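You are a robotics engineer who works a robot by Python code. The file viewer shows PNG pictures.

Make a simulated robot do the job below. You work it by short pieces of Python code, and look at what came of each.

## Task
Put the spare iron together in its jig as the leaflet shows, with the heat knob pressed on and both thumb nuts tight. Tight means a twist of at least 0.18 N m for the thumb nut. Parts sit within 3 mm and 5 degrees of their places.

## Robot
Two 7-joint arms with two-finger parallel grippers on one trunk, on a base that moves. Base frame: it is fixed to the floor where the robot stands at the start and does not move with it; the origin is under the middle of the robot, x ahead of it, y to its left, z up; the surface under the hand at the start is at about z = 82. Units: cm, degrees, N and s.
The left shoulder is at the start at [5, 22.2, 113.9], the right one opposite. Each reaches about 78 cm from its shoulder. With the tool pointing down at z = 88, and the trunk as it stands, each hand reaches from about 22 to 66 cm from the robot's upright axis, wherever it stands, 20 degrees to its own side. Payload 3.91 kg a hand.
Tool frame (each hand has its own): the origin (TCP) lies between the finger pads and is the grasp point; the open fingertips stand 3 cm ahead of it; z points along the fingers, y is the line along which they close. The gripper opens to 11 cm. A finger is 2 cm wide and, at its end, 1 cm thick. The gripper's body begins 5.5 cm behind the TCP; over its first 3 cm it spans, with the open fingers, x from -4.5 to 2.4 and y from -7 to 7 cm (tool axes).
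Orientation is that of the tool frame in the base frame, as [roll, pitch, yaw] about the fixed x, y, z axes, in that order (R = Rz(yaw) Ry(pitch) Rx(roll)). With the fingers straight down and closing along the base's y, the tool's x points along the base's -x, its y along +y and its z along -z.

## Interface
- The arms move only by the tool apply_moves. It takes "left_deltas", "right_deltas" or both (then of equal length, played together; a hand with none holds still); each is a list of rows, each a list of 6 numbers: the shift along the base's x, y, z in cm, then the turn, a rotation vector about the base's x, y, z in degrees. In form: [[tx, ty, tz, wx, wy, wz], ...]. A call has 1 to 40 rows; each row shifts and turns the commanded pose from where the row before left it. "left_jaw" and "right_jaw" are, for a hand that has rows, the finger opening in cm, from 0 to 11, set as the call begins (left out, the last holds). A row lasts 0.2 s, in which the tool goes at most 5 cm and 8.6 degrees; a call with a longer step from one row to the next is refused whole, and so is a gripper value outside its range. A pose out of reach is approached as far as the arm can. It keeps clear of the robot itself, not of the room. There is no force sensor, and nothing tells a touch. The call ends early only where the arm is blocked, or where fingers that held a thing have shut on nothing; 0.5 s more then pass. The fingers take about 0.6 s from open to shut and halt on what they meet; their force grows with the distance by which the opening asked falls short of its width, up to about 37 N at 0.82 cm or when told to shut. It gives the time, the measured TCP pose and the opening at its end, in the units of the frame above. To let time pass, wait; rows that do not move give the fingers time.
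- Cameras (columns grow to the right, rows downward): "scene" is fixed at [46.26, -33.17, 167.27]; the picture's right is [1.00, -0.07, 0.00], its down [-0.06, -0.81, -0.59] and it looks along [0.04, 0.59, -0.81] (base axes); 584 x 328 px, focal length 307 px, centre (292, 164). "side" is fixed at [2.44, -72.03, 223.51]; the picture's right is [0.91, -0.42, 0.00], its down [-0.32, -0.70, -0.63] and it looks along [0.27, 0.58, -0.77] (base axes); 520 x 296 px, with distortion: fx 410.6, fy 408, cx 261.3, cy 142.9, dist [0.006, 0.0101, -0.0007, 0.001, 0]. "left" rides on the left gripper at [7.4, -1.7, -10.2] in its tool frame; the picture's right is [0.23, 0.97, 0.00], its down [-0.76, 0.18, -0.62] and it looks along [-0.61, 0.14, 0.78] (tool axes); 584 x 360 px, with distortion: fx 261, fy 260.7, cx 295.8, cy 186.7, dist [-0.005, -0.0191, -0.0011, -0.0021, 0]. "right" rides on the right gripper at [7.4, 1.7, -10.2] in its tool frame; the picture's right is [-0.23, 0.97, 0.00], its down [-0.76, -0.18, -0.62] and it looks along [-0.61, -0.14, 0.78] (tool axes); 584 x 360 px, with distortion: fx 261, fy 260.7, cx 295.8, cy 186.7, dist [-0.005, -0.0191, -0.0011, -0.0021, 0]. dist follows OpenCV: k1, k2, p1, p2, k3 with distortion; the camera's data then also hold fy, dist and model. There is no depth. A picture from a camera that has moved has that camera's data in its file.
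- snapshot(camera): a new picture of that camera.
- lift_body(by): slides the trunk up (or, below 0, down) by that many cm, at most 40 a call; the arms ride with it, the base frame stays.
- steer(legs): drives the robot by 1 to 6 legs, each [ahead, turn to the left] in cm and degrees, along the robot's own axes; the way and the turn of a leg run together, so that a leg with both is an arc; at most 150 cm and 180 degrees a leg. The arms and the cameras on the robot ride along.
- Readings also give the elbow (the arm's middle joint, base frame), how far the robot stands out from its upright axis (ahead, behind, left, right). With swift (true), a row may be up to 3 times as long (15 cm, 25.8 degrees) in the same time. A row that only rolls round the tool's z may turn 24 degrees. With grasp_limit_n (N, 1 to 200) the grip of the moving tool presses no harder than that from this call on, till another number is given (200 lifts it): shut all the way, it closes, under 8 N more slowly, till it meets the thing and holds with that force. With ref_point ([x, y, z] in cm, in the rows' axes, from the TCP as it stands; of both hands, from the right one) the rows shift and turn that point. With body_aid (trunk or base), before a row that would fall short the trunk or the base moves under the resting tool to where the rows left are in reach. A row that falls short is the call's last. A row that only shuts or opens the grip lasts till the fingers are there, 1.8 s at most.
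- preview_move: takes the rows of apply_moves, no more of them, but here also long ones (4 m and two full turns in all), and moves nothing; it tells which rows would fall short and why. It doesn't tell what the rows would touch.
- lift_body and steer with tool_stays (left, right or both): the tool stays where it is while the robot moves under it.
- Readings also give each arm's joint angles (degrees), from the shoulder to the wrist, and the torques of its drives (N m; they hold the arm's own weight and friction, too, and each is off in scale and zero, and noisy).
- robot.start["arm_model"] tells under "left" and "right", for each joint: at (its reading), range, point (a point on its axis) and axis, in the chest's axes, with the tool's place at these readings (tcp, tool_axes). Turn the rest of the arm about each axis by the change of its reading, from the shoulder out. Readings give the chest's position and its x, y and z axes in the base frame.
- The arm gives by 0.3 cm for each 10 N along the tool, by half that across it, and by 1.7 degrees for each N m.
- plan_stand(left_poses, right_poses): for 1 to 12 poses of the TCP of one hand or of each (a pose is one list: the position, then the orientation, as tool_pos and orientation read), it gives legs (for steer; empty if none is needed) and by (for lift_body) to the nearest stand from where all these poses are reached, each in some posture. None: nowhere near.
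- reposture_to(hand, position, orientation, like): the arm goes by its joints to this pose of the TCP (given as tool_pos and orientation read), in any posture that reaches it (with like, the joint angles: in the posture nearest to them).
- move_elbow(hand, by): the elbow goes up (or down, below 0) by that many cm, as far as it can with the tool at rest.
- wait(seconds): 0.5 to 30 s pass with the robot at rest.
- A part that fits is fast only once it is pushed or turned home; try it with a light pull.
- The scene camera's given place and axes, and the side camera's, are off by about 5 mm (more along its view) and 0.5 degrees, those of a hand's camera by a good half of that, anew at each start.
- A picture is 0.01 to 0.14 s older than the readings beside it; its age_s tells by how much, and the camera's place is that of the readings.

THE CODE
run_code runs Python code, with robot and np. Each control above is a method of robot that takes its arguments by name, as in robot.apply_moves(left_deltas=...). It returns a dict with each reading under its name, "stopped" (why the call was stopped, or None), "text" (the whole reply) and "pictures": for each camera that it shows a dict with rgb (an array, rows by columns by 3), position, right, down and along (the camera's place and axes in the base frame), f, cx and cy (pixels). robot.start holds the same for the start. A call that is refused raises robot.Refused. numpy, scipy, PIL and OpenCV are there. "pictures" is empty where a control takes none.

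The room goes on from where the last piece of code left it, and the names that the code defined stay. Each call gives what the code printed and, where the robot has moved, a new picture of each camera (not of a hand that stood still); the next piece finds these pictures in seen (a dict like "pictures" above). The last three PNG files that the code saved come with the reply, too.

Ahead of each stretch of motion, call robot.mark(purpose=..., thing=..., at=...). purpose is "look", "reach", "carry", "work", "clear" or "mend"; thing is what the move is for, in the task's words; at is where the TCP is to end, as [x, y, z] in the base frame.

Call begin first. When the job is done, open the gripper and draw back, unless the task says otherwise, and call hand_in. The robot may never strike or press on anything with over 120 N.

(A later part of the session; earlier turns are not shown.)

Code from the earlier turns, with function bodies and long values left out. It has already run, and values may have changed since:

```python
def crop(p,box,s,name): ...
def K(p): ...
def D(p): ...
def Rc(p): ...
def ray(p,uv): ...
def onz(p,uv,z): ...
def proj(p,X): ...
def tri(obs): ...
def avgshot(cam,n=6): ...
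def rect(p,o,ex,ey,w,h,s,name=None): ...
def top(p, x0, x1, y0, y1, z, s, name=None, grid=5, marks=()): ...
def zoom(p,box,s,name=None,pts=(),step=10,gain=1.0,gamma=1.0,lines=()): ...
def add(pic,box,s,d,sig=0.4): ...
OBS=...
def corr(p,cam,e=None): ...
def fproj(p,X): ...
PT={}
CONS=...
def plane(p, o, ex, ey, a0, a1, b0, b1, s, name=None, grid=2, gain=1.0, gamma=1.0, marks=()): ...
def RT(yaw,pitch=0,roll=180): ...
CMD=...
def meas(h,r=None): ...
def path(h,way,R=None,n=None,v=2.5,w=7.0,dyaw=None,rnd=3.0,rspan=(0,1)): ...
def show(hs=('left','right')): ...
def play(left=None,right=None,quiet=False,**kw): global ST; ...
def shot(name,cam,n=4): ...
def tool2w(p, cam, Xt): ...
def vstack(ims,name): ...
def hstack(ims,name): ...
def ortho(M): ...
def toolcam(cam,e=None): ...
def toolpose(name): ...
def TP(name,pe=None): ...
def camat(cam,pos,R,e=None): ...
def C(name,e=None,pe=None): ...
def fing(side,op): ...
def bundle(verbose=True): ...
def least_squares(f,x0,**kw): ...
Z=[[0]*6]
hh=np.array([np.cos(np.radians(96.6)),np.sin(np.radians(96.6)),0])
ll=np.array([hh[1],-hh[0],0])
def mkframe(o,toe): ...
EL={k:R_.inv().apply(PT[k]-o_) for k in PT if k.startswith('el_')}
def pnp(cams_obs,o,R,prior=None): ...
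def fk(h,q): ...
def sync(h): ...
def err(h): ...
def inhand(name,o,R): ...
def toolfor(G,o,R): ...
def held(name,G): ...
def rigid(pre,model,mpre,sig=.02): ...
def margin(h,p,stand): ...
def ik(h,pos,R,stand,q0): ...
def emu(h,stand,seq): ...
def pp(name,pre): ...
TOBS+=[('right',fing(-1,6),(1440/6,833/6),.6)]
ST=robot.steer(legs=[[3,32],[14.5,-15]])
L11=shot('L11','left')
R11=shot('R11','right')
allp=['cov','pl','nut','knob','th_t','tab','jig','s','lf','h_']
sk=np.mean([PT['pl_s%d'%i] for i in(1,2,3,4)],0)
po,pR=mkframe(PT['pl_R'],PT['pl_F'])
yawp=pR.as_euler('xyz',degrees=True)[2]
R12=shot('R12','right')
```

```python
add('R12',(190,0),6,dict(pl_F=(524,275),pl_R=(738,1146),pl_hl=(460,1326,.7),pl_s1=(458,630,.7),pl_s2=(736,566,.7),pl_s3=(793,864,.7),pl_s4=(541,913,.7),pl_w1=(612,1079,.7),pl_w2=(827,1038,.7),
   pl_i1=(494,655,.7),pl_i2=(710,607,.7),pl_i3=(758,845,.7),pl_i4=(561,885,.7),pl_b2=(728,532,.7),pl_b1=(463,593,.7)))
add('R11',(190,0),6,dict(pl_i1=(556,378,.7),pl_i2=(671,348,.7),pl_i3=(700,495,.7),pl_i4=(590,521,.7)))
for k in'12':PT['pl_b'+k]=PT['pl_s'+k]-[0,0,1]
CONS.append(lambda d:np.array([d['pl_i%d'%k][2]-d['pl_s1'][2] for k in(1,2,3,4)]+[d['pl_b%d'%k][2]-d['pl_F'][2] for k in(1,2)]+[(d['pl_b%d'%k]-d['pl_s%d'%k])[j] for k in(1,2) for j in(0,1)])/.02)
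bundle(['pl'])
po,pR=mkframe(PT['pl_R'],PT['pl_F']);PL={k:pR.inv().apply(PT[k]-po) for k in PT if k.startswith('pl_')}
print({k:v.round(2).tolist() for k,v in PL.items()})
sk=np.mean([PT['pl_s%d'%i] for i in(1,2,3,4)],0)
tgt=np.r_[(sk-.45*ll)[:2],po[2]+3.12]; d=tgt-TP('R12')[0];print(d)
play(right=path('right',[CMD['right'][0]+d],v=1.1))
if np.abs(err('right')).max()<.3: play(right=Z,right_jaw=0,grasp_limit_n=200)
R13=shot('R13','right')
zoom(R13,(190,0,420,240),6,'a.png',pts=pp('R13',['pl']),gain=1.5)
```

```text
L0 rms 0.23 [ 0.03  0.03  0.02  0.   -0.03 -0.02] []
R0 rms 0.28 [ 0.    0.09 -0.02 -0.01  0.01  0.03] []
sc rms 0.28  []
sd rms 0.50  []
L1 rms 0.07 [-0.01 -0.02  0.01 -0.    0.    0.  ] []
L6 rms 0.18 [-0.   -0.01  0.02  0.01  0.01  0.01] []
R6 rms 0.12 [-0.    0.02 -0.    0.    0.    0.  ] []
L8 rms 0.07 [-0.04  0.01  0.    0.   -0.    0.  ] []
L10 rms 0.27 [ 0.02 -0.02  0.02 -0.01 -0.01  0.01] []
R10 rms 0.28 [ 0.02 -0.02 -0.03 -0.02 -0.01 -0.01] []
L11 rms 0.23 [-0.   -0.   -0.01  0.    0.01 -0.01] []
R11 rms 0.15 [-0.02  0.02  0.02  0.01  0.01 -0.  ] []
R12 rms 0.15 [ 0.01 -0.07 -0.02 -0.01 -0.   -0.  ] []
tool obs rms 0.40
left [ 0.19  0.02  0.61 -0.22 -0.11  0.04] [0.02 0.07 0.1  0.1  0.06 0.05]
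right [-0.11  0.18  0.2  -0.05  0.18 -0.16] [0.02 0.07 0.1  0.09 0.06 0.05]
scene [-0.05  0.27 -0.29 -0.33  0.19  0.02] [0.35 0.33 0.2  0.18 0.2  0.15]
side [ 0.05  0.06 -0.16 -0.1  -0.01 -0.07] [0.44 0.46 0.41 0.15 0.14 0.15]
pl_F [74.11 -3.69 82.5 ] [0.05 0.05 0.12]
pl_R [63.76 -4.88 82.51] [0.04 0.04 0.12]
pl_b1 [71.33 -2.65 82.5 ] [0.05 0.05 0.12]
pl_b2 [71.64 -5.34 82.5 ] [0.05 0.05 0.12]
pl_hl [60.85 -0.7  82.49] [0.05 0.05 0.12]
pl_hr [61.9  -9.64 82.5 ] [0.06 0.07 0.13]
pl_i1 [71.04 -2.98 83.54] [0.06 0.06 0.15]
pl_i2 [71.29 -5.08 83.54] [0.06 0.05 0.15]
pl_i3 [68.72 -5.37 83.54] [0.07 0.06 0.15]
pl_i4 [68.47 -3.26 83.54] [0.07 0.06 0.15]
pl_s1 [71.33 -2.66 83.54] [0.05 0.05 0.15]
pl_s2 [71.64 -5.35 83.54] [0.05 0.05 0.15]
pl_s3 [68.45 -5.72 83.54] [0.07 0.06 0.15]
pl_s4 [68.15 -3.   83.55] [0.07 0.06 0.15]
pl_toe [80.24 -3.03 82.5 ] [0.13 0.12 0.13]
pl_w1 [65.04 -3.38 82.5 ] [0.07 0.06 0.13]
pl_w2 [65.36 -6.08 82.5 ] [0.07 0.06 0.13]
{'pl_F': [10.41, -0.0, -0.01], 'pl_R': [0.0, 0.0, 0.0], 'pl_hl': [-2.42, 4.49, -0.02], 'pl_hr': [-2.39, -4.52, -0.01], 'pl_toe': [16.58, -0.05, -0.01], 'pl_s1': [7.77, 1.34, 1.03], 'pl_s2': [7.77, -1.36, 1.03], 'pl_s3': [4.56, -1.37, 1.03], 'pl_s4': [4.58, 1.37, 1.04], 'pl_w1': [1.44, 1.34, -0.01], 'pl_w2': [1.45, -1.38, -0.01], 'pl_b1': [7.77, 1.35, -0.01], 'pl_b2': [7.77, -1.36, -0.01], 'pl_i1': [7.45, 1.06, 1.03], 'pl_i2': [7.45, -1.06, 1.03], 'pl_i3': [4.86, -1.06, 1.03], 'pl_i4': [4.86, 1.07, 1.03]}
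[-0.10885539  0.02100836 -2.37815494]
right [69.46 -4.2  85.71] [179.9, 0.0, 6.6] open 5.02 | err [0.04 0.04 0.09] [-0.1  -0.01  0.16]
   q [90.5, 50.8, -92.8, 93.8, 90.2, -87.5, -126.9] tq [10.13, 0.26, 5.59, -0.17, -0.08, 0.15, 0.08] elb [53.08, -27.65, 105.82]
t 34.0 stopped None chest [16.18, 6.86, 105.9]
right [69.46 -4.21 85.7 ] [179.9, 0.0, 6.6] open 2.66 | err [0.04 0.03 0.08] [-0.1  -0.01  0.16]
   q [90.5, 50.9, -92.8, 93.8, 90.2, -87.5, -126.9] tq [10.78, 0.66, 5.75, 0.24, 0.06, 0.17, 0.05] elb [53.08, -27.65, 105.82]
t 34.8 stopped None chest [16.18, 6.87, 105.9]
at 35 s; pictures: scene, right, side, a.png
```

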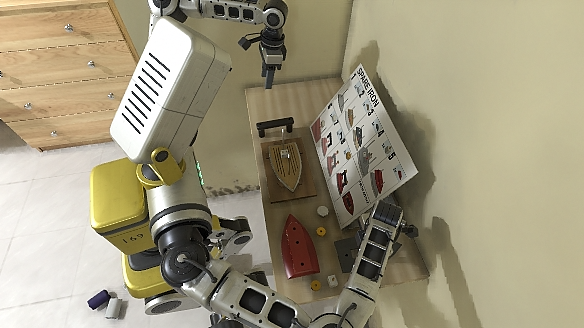

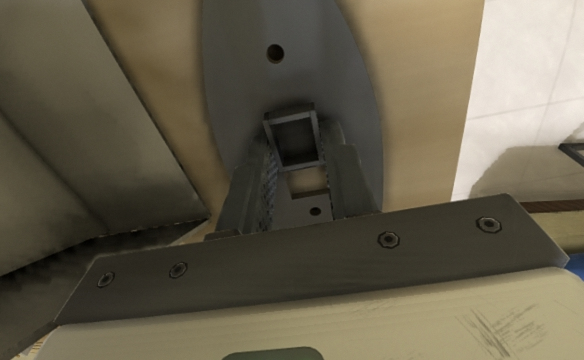

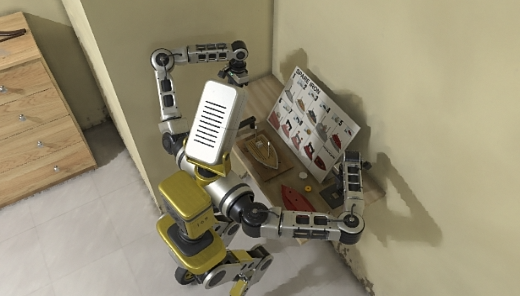

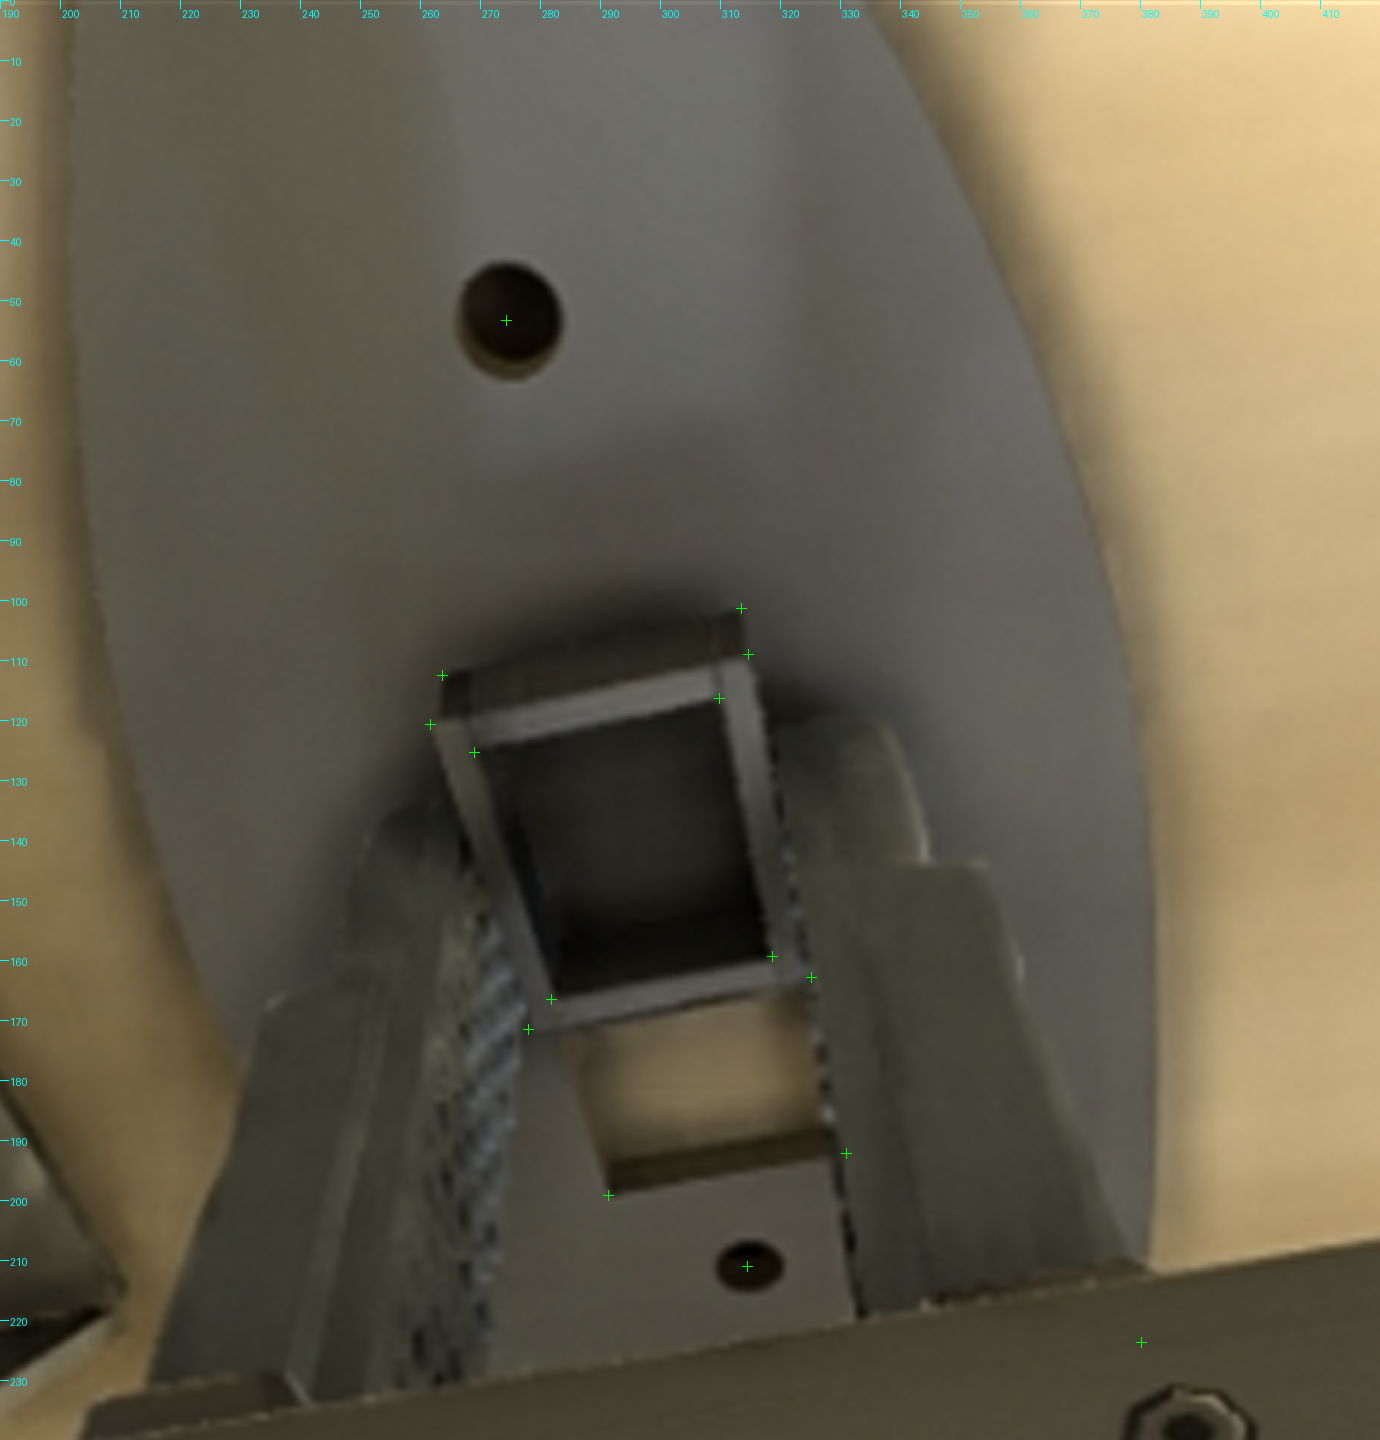

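```python
PK=['pl_F','pl_R','pl_s1','pl_s2','pl_s3','pl_i1','pl_i2','pl_i3','pl_i4','pl_w1','pl_b1','pl_b2']
uv13=np.array([(509,321),(750,1266),(432,724),(751,655),(813,978),(477,752),(722,698),(775,957),(554,999),(611,1196),(442,676),(743,609)])/6+[190,0]
o13,R13_=pnp([(C('R13'),np.array([PL[k] for k in PK]),uv13)],po,pR,prior=[1,1,1,.3,.3,3])
G=inhand('R13',o13,R13_);print(G[0],G[1].as_euler('xyz',degrees=True))
so_,sR_=mkframe(PT['sR_top'],PT['sF_t'])
p,R=toolfor(G,so_+[0,0,1.4],sR_);print(p,R.as_euler('xyz',degrees=True))
def blob(p,uv,r=9,dark=True):
    g=np.asarray(p['rgb'],float).mean(2);u,v=int(round(uv[0])),int(round(uv[1]));w=g[v-r:v+r+1,u-r:u+r+1]
    bg=np.median(np.r_[w[0],w[-1],w[:,0],w[:,-1]]);m=np.clip(((bg-w)/(bg-w.min())-.15)/.5,0,1);yy,xx=np.mgrid[-r:r+1,-r:r+1]
    return np.array([u+(m*xx).sum()/m.sum(),v+(m*yy).sum()/m.sum()])
robot.mark(purpose='carry',thing='pressure plate',at=[48.9,27.3,88.1])
play(right=path('right',[CMD['right'][0]+[0,-.5,4.5]],v=1.6))
R14=shot('R14','right',2)
dv=np.array([blob(R14,uv13[i],r)-blob(R13,uv13[i],r) for i,r in((0,14),(1,8))]);print(dv)
if np.abs(dv).max()<2.5:
    rows=path('right',[[66,-6,97],[52,-1,100.8],p+[.3,-3,1],p],R,v=3,rnd=8,rspan=(.15,.7))
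    t=robot.preview_move(right_deltas=rows.tolist())['text'];print(len(rows),t)
    if t.startswith('every'): play(right=rows)
R15=shot('R15','right');L15=shot('L15','left')
o15,R15_=held('R15',G);pts3=list(o15+R15_.apply([PL[k] for k in PL]))+[PT[k] for k in PT if k[0]=='s' or k[:3]=='jig']
zoom(R15,(170,0,420,240),6,'a.png',pts=fproj(C('R15'),pts3),gain=1.5)
zoom(L15,(0,0,300,220),5,'b.png',pts=fproj(C('L15'),pts3),gain=1.5)
```

```text
pnp rms px 0.09 sd [0.02 0.02 0.03 0.26 0.21 0.13]
[-5.72461063 -0.01462244  3.16373509] [-179.96547488   -0.03262802    0.00109613]
[48.87766562 27.34929504 99.59311852] [179.96547425  -0.03262736 -83.20832376]
right [69.49 -4.56 90.26] [179.9, 0.1, 6.6] open 2.67 | err [0.07 0.18 0.14] [-0.11  0.09  0.16]
   q [94.5, 51.5, -89.9, 93.8, 93.1, -93.4, -127.4] tq [12.72, 0.19, 7.41, -0.38, 0.03, 0.09, 0.03] elb [52.96, -28.39, 107.33]
t 36.1 stopped None chest [16.34, 6.8, 105.95]
[[-4.18429554  2.52643201]
 [ 0.08491151  0.9140432 ]]
at 36 s; pictures: scene, right, side, a.png, b.png
```

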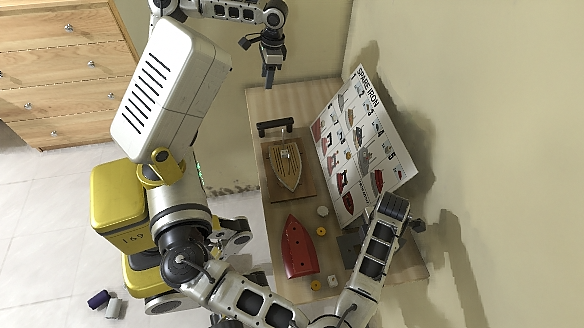

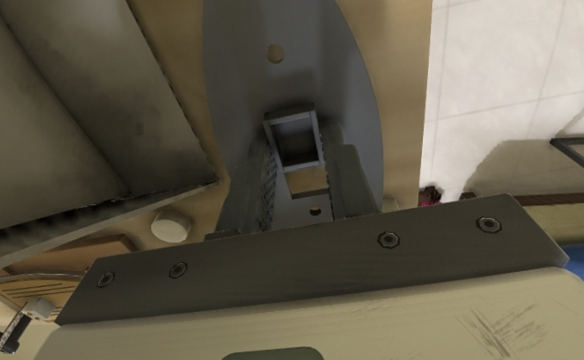

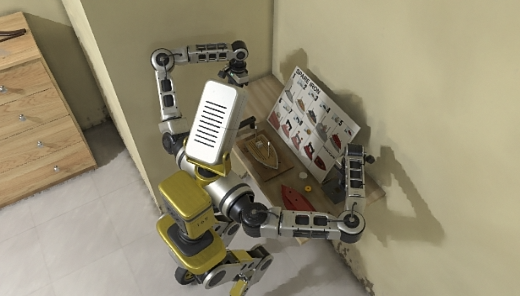

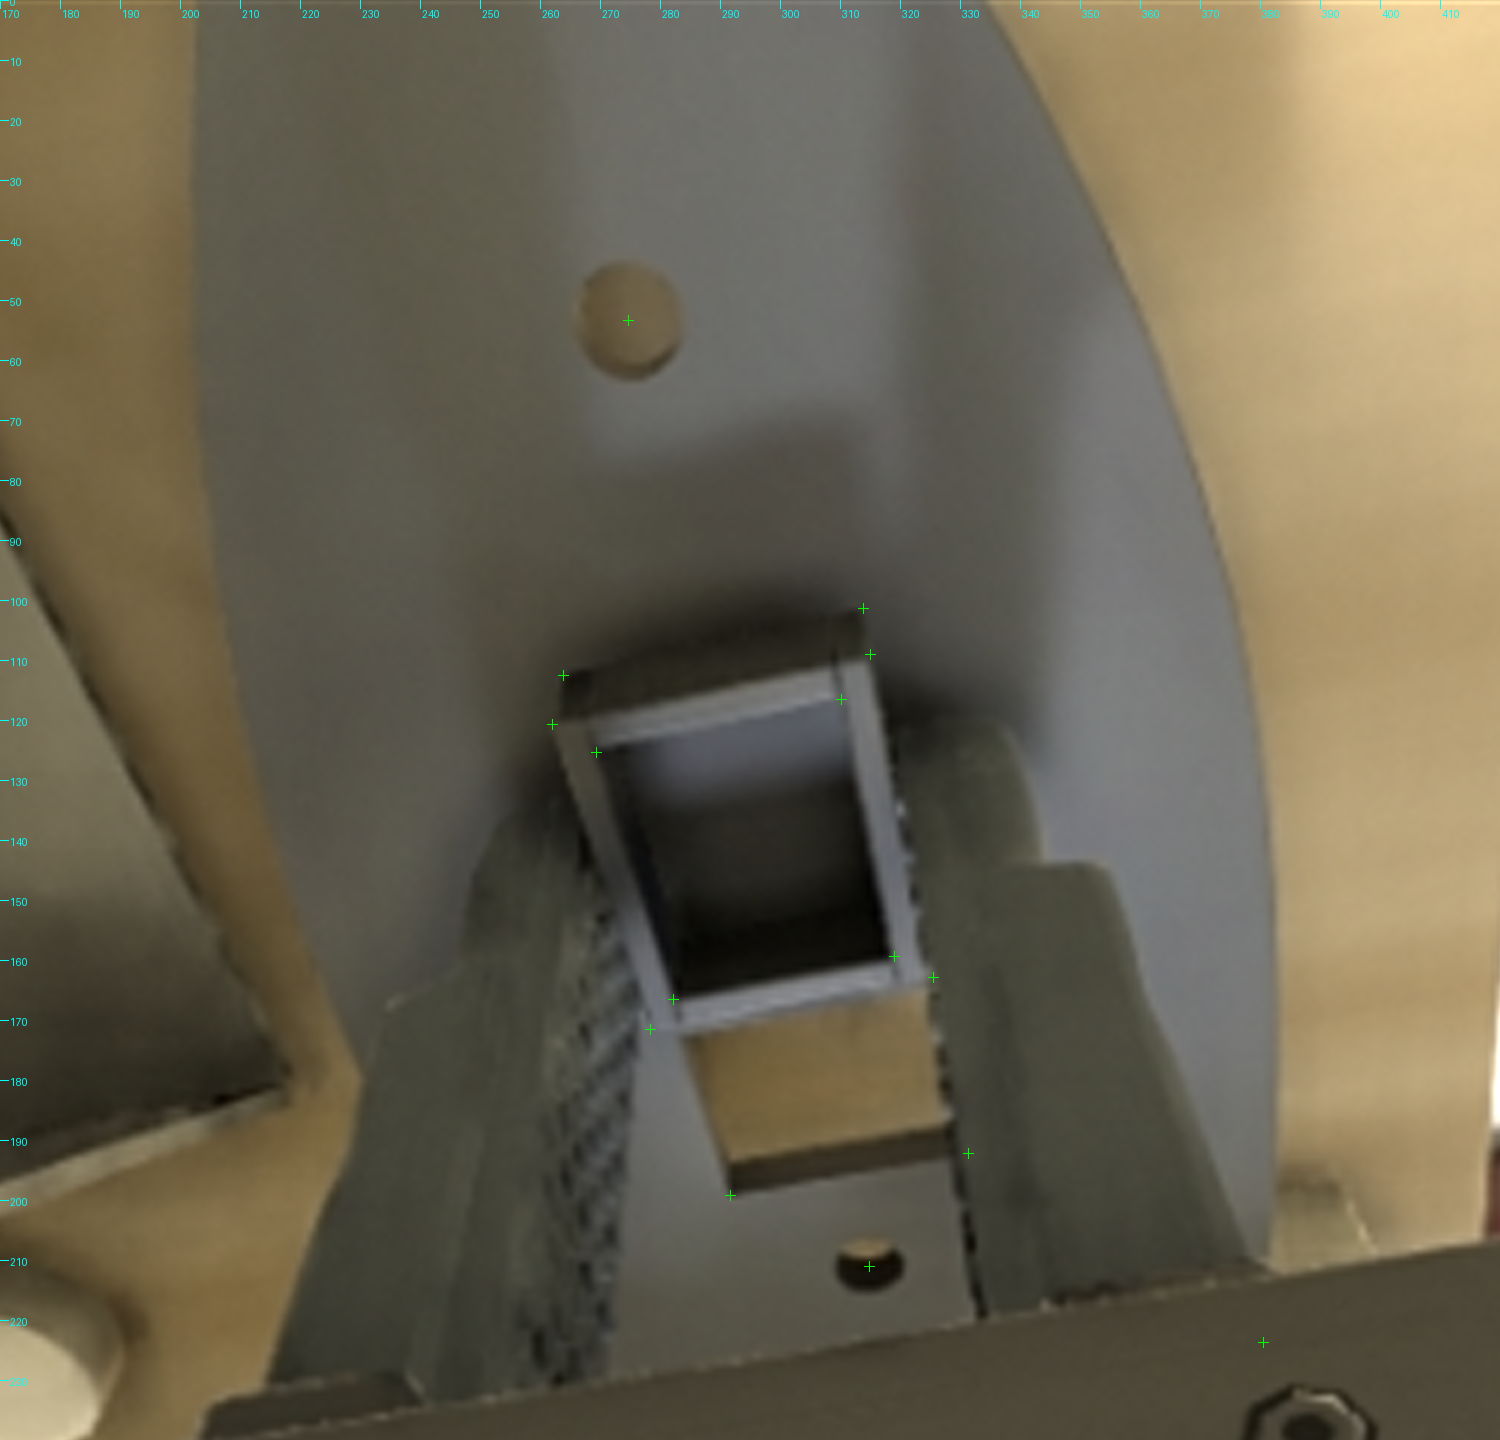

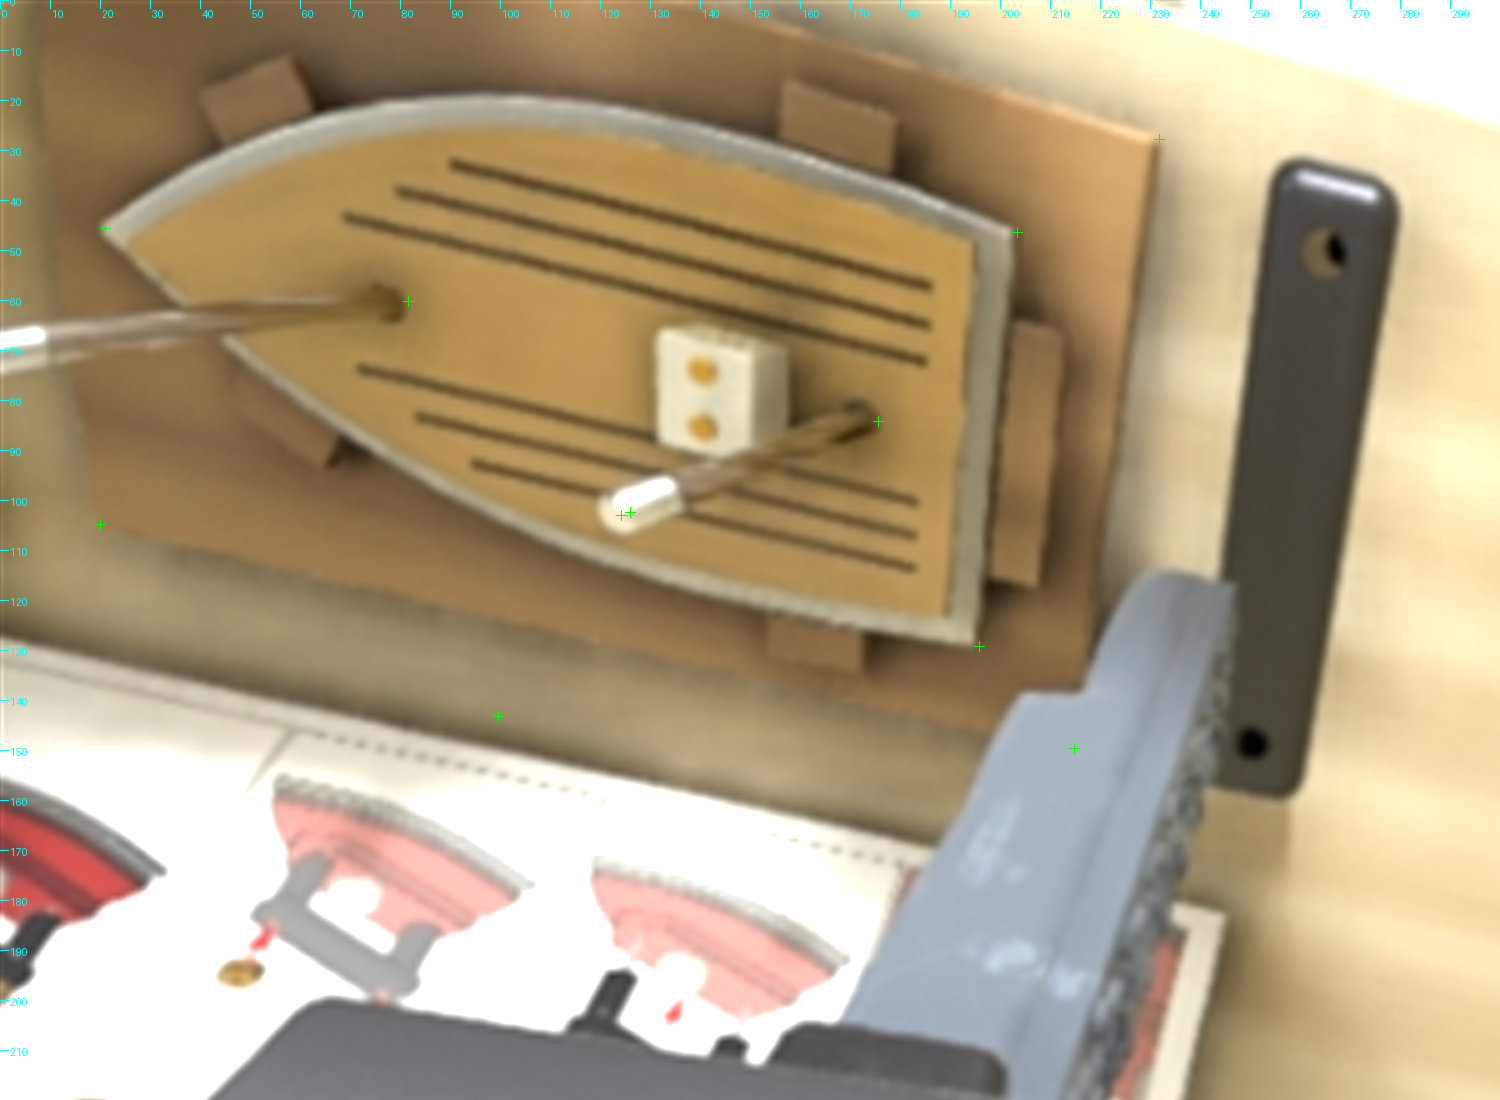

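```python
rows=path('right',[[66,-6,97],[52,-1,100.8],p+[.3,-3,1],p],R,v=3,rnd=8,rspan=(.15,.7))
t=robot.preview_move(right_deltas=rows.tolist())['text'];print(len(rows),t)
if t.startswith('every'): play(right=rows)
R15=shot('R15','right');L15=shot('L15','left')
o15,R15_=held('R15',G);pts3=list(o15+R15_.apply([PL[k] for k in PL]))+[PT[k] for k in PT if k[0]=='s' or k[:3]=='jig']
zoom(R15,(170,0,420,240),6,'a.png',pts=fproj(C('R15'),pts3),gain=1.3)
zoom(L15,(0,0,300,220),5,'b.png',pts=fproj(C('L15'),pts3),gain=1.5)
print(PT['sR_top']-o15,PT['sF_t']-o15-R15_.apply(PL['pl_F']))
```

```text
27 every row is in reach
right [48.81 27.41 99.56] [-179.9, -0.2, -83.0] open 2.67 | err [-0.07  0.06 -0.03] [-0.15 -0.15  0.21]
   q [114.0, -4.1, -92.6, 80.2, 114.2, -90.1, 3.5] tq [12.39, 3.72, 6.53, -2.72, 0.05, 0.1, 0.1] elb [52.18, -1.18, 117.89]
t 42.5 stopped None chest [16.32, 6.82, 105.98]
[ 0.13193918 -0.00248284 -1.39052235] [ 0.08736449 -0.0153307  -1.66106767]
at 42 s; pictures: scene, right, side, a.png, b.png
```

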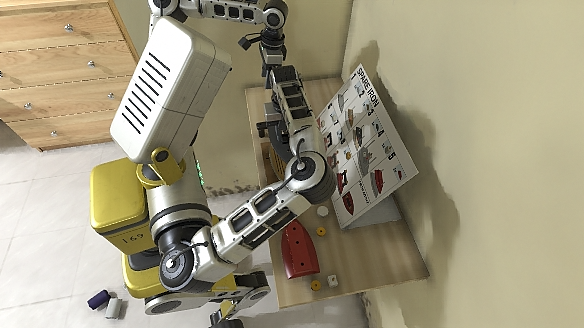

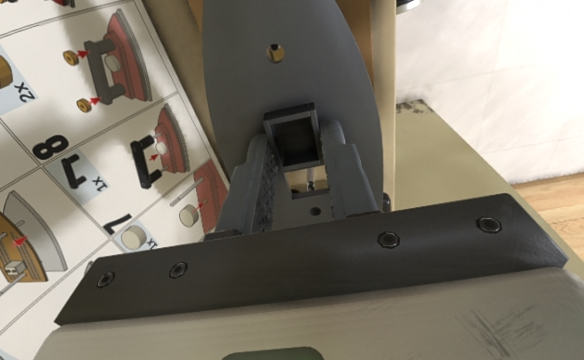

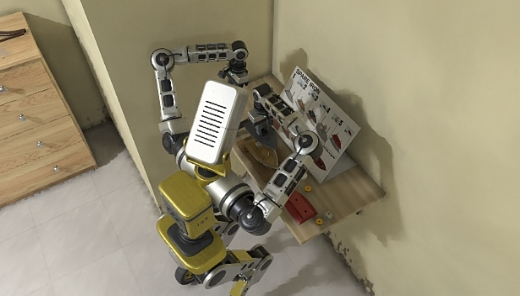

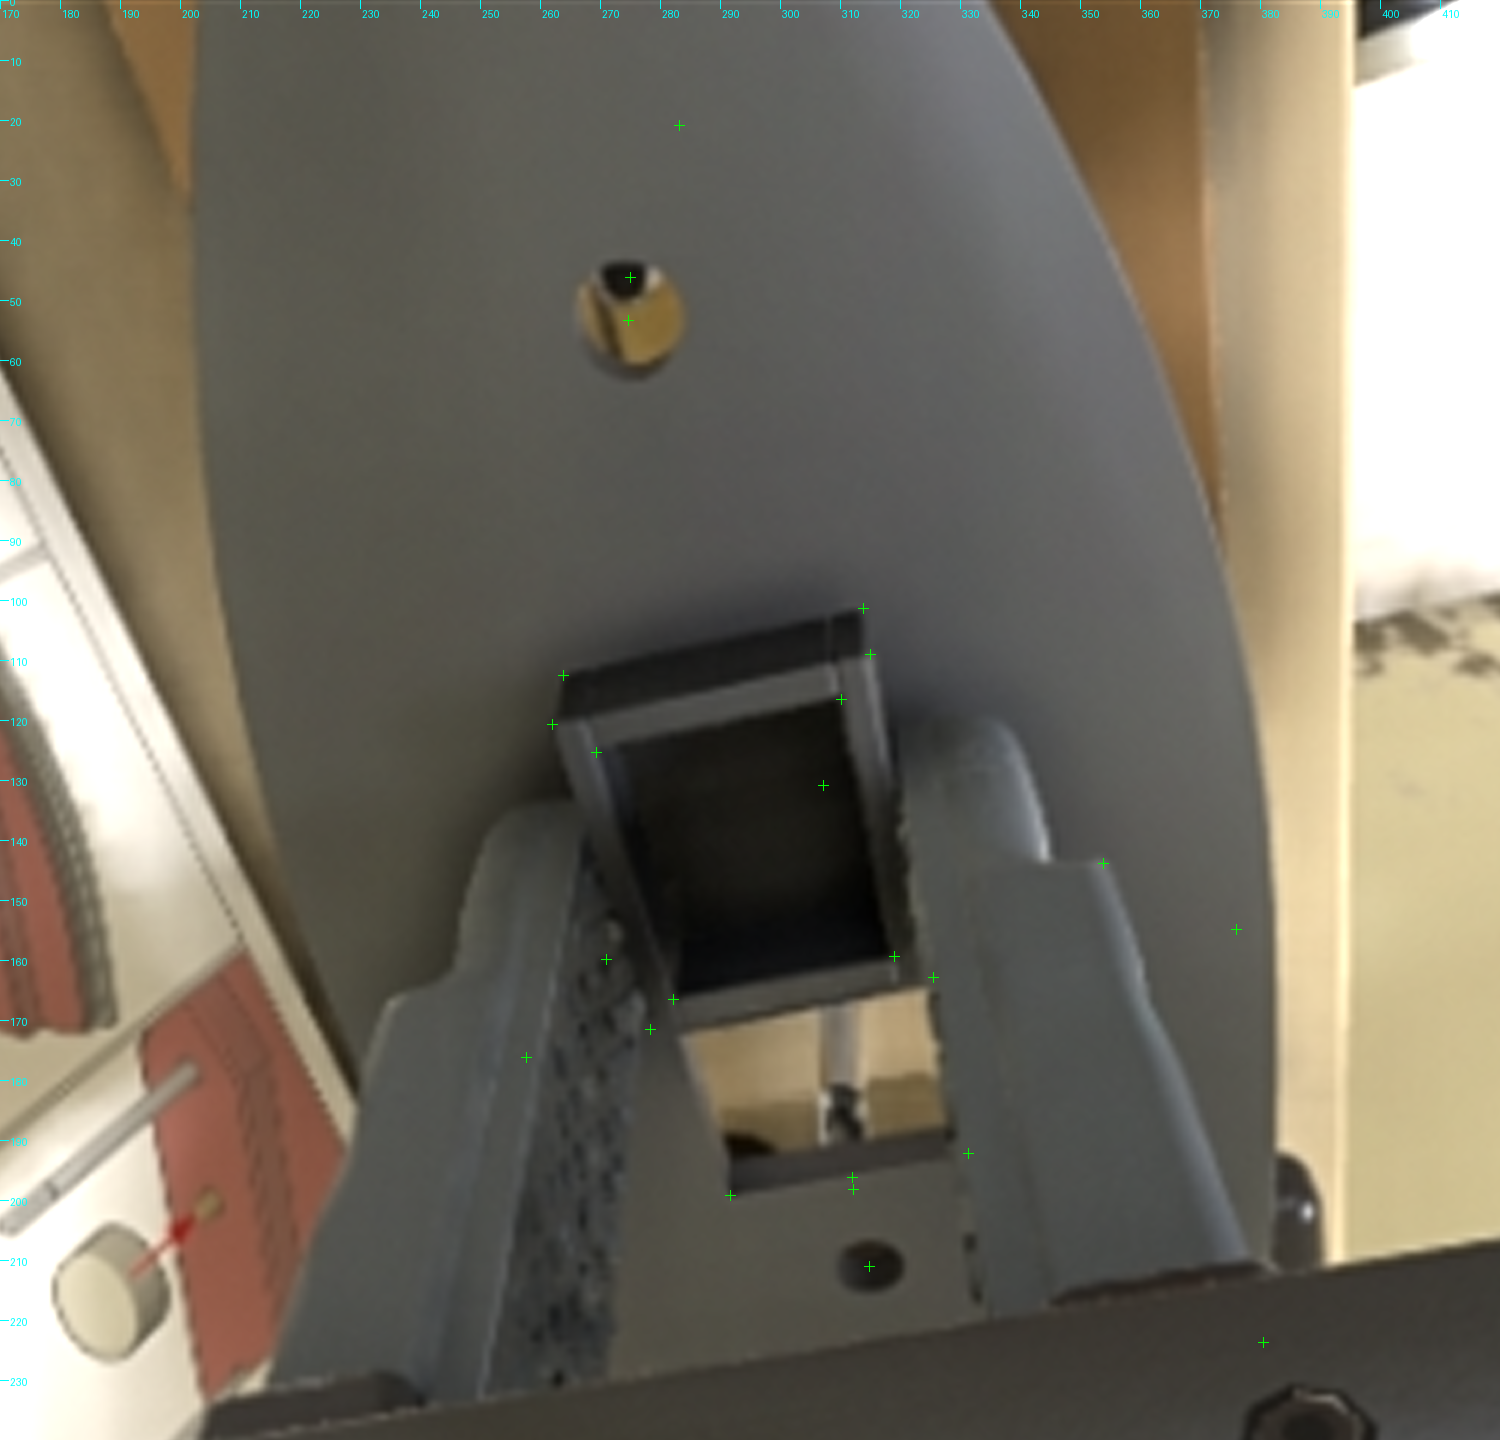

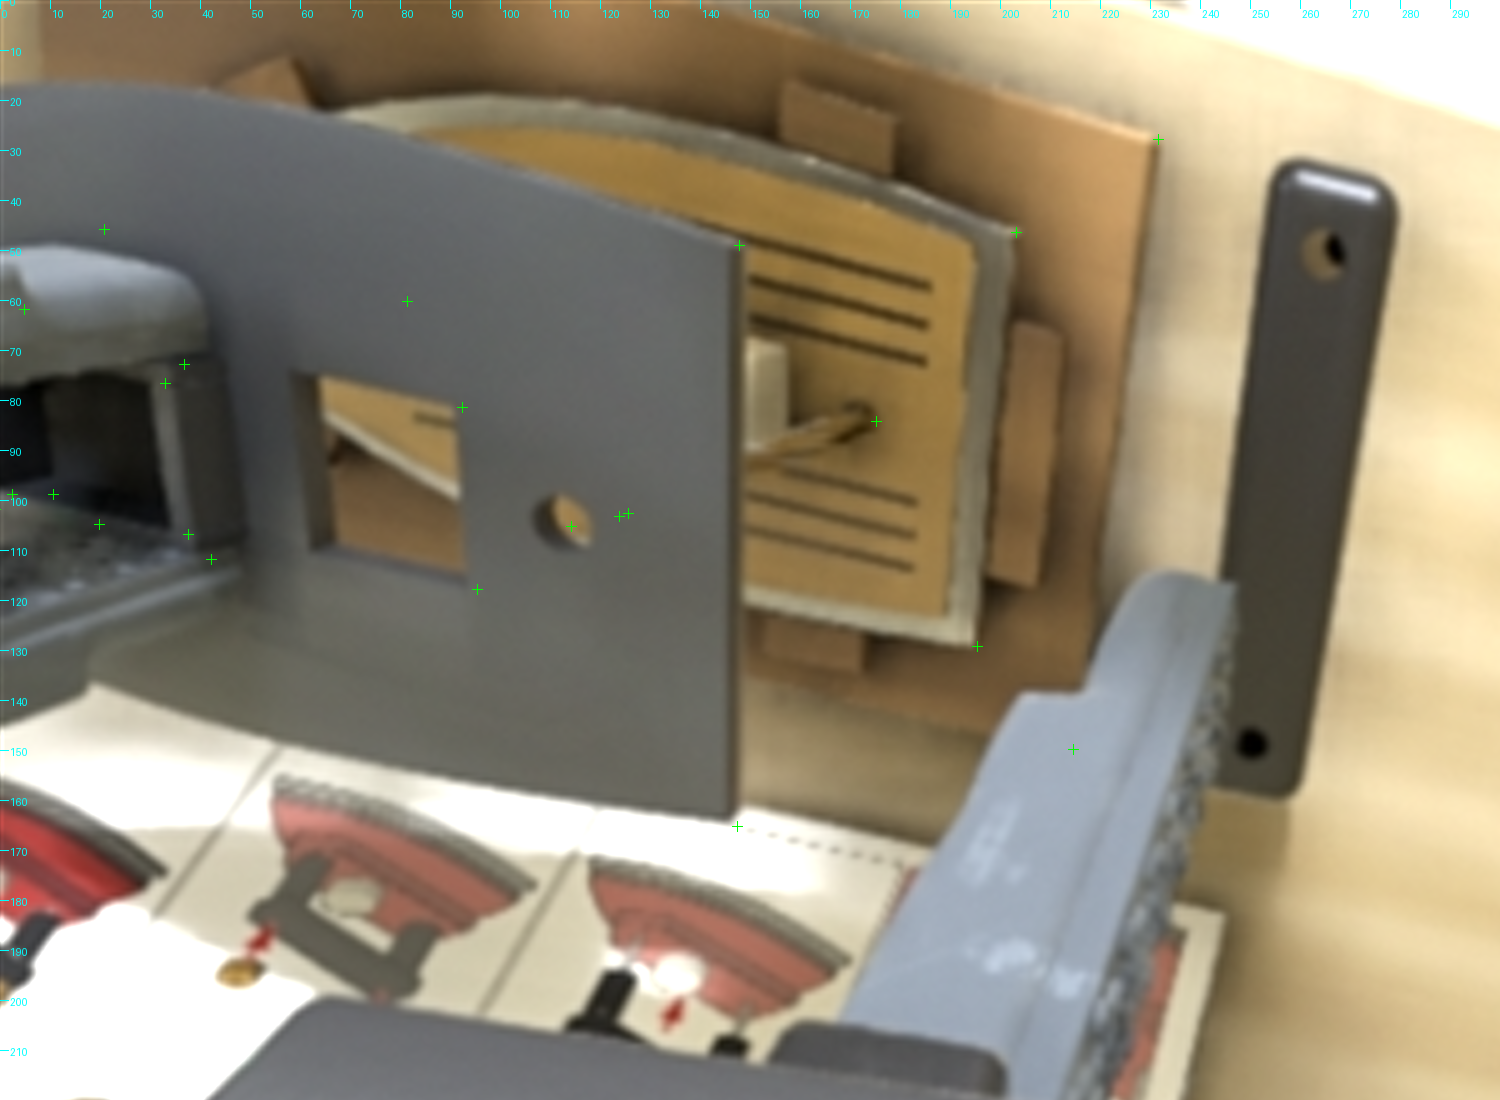

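```python
play(right=[[.16,-.02,-.4,0,0,-.2],[0,0,-.5,0,0,0],[0,0,-.5,0,0,0],[0,0,-.5,0,0,0]])
R16=shot('R16','right',3);L16=shot('L16','left',3)
hstack([zoom(R16,(240,20,350,230),5,gain=1.3,pts=uv13),zoom(L16,(20,30,190,170),5,gain=1.3)],'a.png')
```

```text
right [48.95 27.36 97.76] [-179.8, -0.1, -83.5] open 2.67 | err [-0.09  0.03  0.07] [-0.04 -0.24 -0.09]
   q [112.2, -3.8, -93.9, 81.6, 112.6, -88.3, 4.5] tq [11.54, 3.52, 6.56, -2.79, -0.03, 0.09, 0.1] elb [52.45, -1.32, 117.14]
t 43.8 stopped None chest [16.33, 6.82, 105.98]
at 44 s; pictures: scene, right, side, a.png
```

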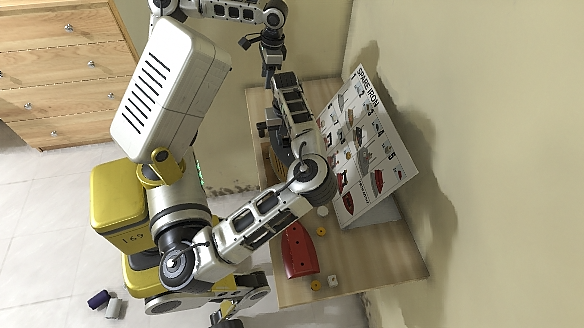

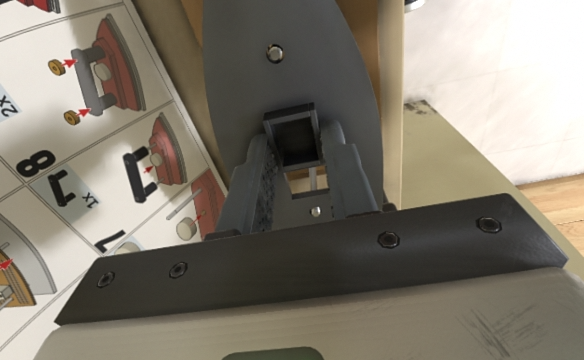

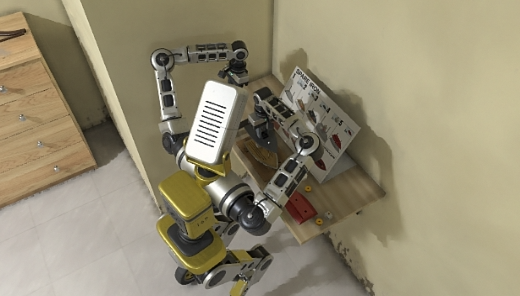

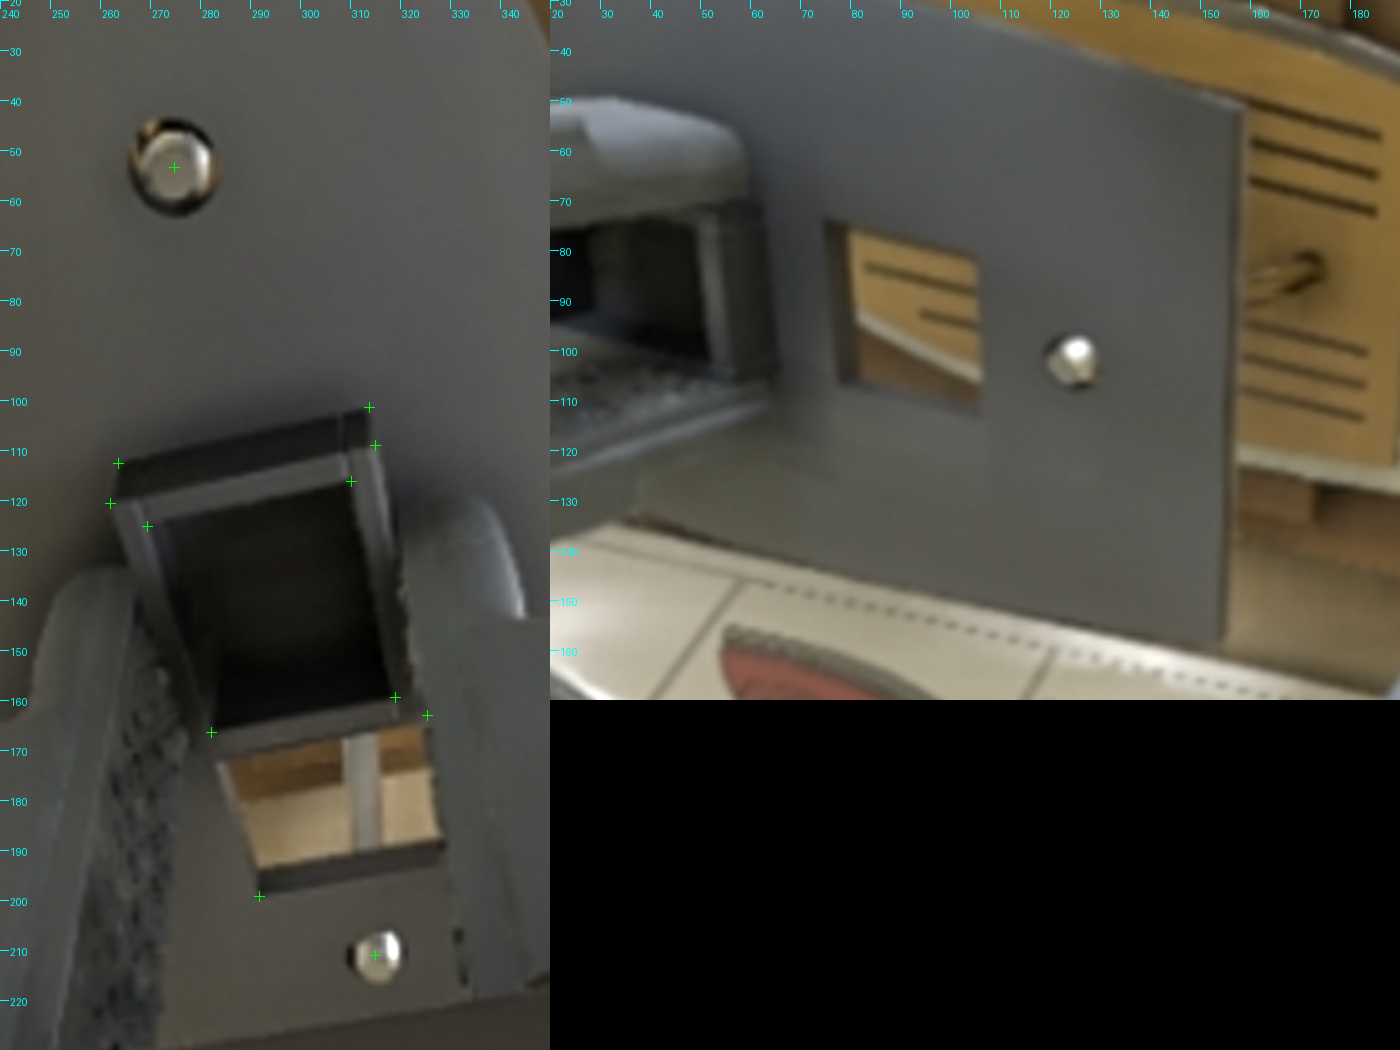

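```python
K11=['el_a1','el_a2','el_a3','el_a4','el_a5','el_a6','el_b1','el_b2','el_b3','el_b4','el_b5','el_b6','el_t1','el_t2']
u11=np.array([(932,290),(930,329),(927,367),(918,506),(916,539),(915,571),(449,166),(395,193),(342,219),(357,371),(413,418),(470,465),(702,374),(703,431)])/5
eo,eR=pnp([(C('L11'),np.array([EL[k] for k in K11]),u11)],PT['sR_b']+[0,0,.4],sR_,prior=[1,1,1,.2,.2,3])
print(eo,eR.as_euler('xyz',degrees=True),'block vs stud line',sR_.inv().apply(eo+eR.apply([2.62,0,0])-PT['sR_b']))
play(right=path('right',[CMD['right'][0]+[-.03,0,-7.4]],v=1.5))
R17=shot('R17','right',3);L17=shot('L17','left',3)
o17,R17_=held('R17',G);print(o17,R17_.as_euler('xyz',degrees=True),R17_.inv().apply(eo+eR.apply([2.62,0,1.86])-o17))
hstack([zoom(R17,(240,20,350,230),5,gain=1.3,pts=uv13),zoom(L17,(90,30,190,130),8,gain=1.3,pts=fproj(C('L17'),o17+R17_.apply([PL[k] for k in PL])))],'a.png')
```

```text
pnp rms px 0.12 sd [0.03 0.04 0.09 0.18 0.19 0.12]
[48.26360995 32.78960267 84.07513787] [ -0.00515305   0.03755146 -82.75072336] block vs stud line [2.86680264 0.03653607 0.1967184 ]
right [49.09 27.3  90.4 ] [-179.8, -0.1, -83.5] open 2.67 | err [ 0.08 -0.03  0.11] [-0.04 -0.24 -0.09]
   q [105.7, -4.1, -100.0, 85.0, 106.6, -80.8, 6.6] tq [11.86, 2.86, 6.53, -1.89, -0.06, 0.13, 0.08] elb [53.63, -0.5, 113.55]
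t 45.7 stopped None chest [16.32, 6.82, 105.95]
[48.46324009 32.9842509  87.22230119] [  0.20414996  -0.07359683 -83.42881229] [ 2.78989933 -0.19400932 -1.29178251]
at 46 s; pictures: scene, right, side, a.png
```

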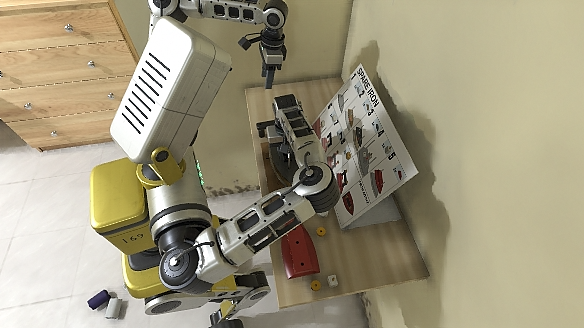

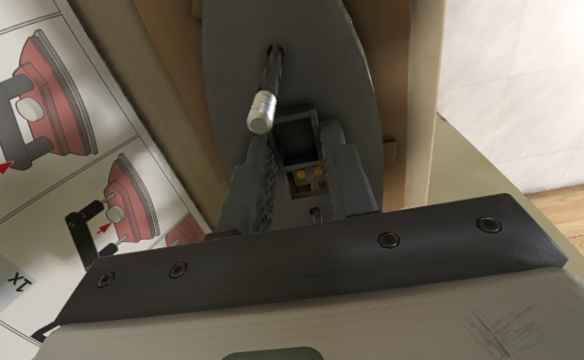

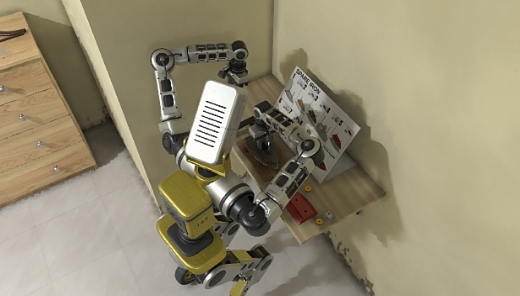

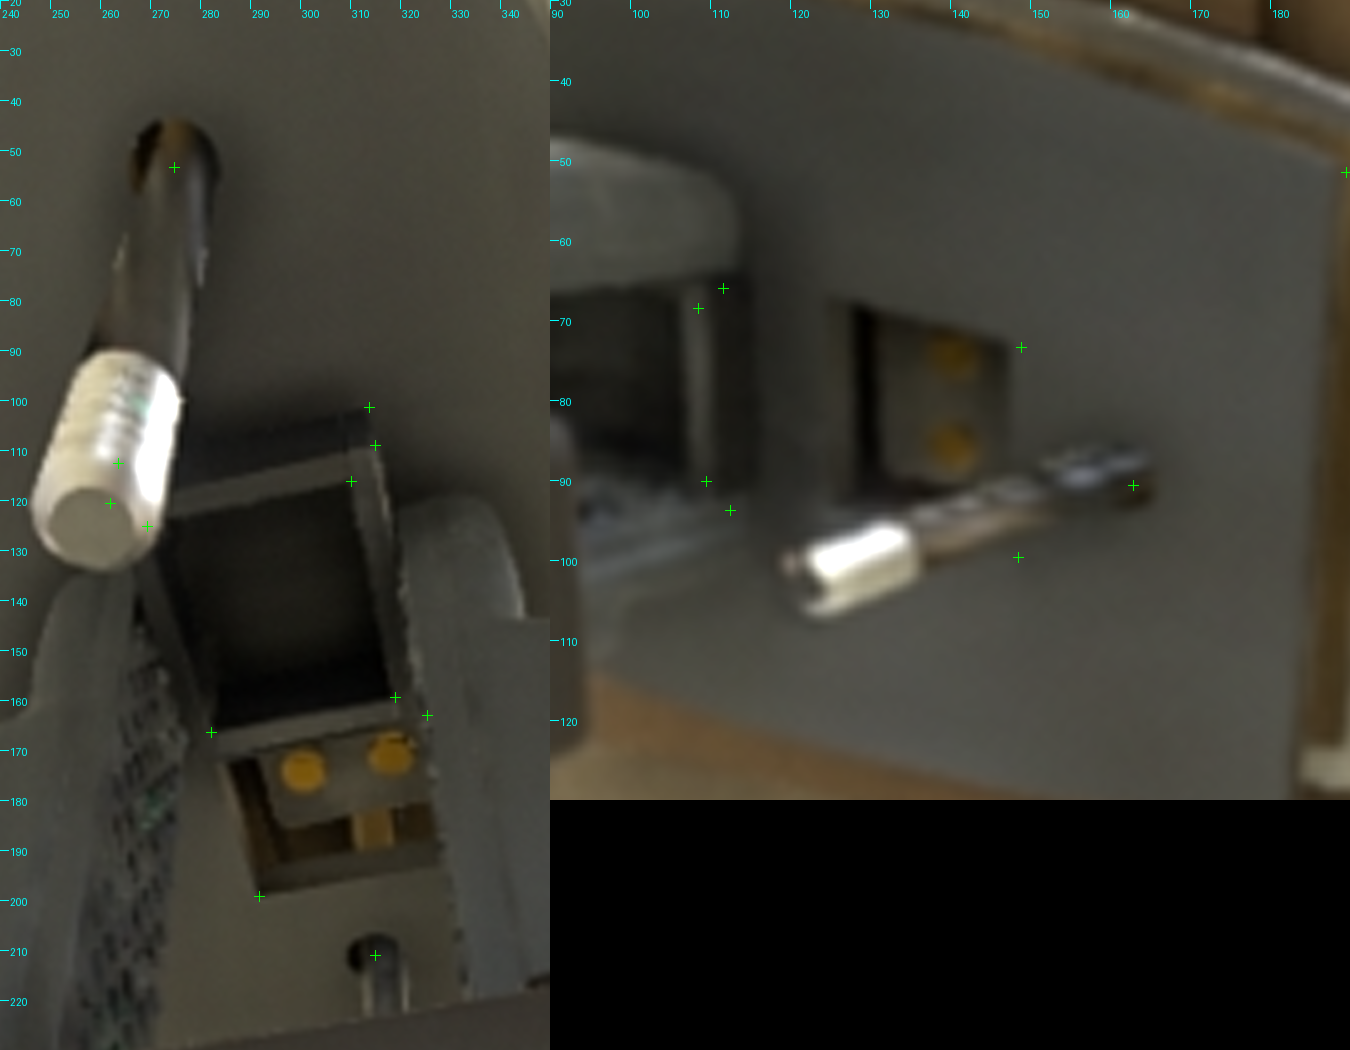

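```python
for z in(85.95,86.1):
    print([R17_.inv().apply(onz(C('R17'),u,z)-o17).round(2) for u in[(300.6,173.8),(318.0,170.7)]])
print('front stud',R17_.inv().apply(onz(C('R17'),(258.2,125.5),95.02)-o17).round(2))
print('rear stud',R17_.inv().apply(onz(C('R17'),(316.7,211),87.22)-o17).round(2))
add('R17',(240,20),5,dict(sF_top=(91,527,.7)));PT['sF_top']=PT['sF_t']+[0,0,.25]
add('R15',(170,0),6,dict(sF_top=(623,278,.7)))
add('R16',(240,20),5,dict(sF_top=(172,176,.7)))
CONS.append(lambda d:np.r_[(d['sF_top']-d['sF_t'])[:2]/.02,(d['sF_top']-d['sR_top'])[2]/.02])
```

```text
[array([ 2.5 ,  0.48, -1.28]), array([ 2.49, -0.74, -1.27])]
[array([ 2.61,  0.45, -1.13]), array([ 2.6 , -0.75, -1.12])]
front stud [10.45 -0.11  7.78]
rear stud [-0.02 -0.12 -0.  ]
at 46 s; pictures: none, as the robot has not moved
```

```python
play(right=[[-.12,0,-.3,0,0,0],[0,0,-.5,0,0,0],[0,0,-.6,0,0,0],[0,0,-.6,0,0,0],[0,0,-.4,0,0,0]])
R18=shot('R18','right',3);L18=shot('L18','left',3)
o18,R18_=held('R18',G);print(o18)
hstack([zoom(R18,(240,20,350,230),5,gain=1.3,pts=uv13),zoom(L18,(70,10,220,140),6,gain=1.3)],'a.png')
```

```text
right [48.82 27.25 88.  ] [-179.9, 0.0, -83.5] open 2.67 | err [-0.07 -0.08  0.11] [ 0.05 -0.13 -0.09]
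   q [104.1, -4.6, -102.7, 85.6, 105.4, -77.7, 7.3] tq [11.19, 2.1, 6.77, -1.07, -0.16, 0.07, 0.06] elb [53.58, -0.75, 112.65]
t 47.1 stopped None chest [16.32, 6.81, 105.98]
[48.18437505 32.9892894  84.86173936]
at 47 s; pictures: scene, right, side, a.png
```

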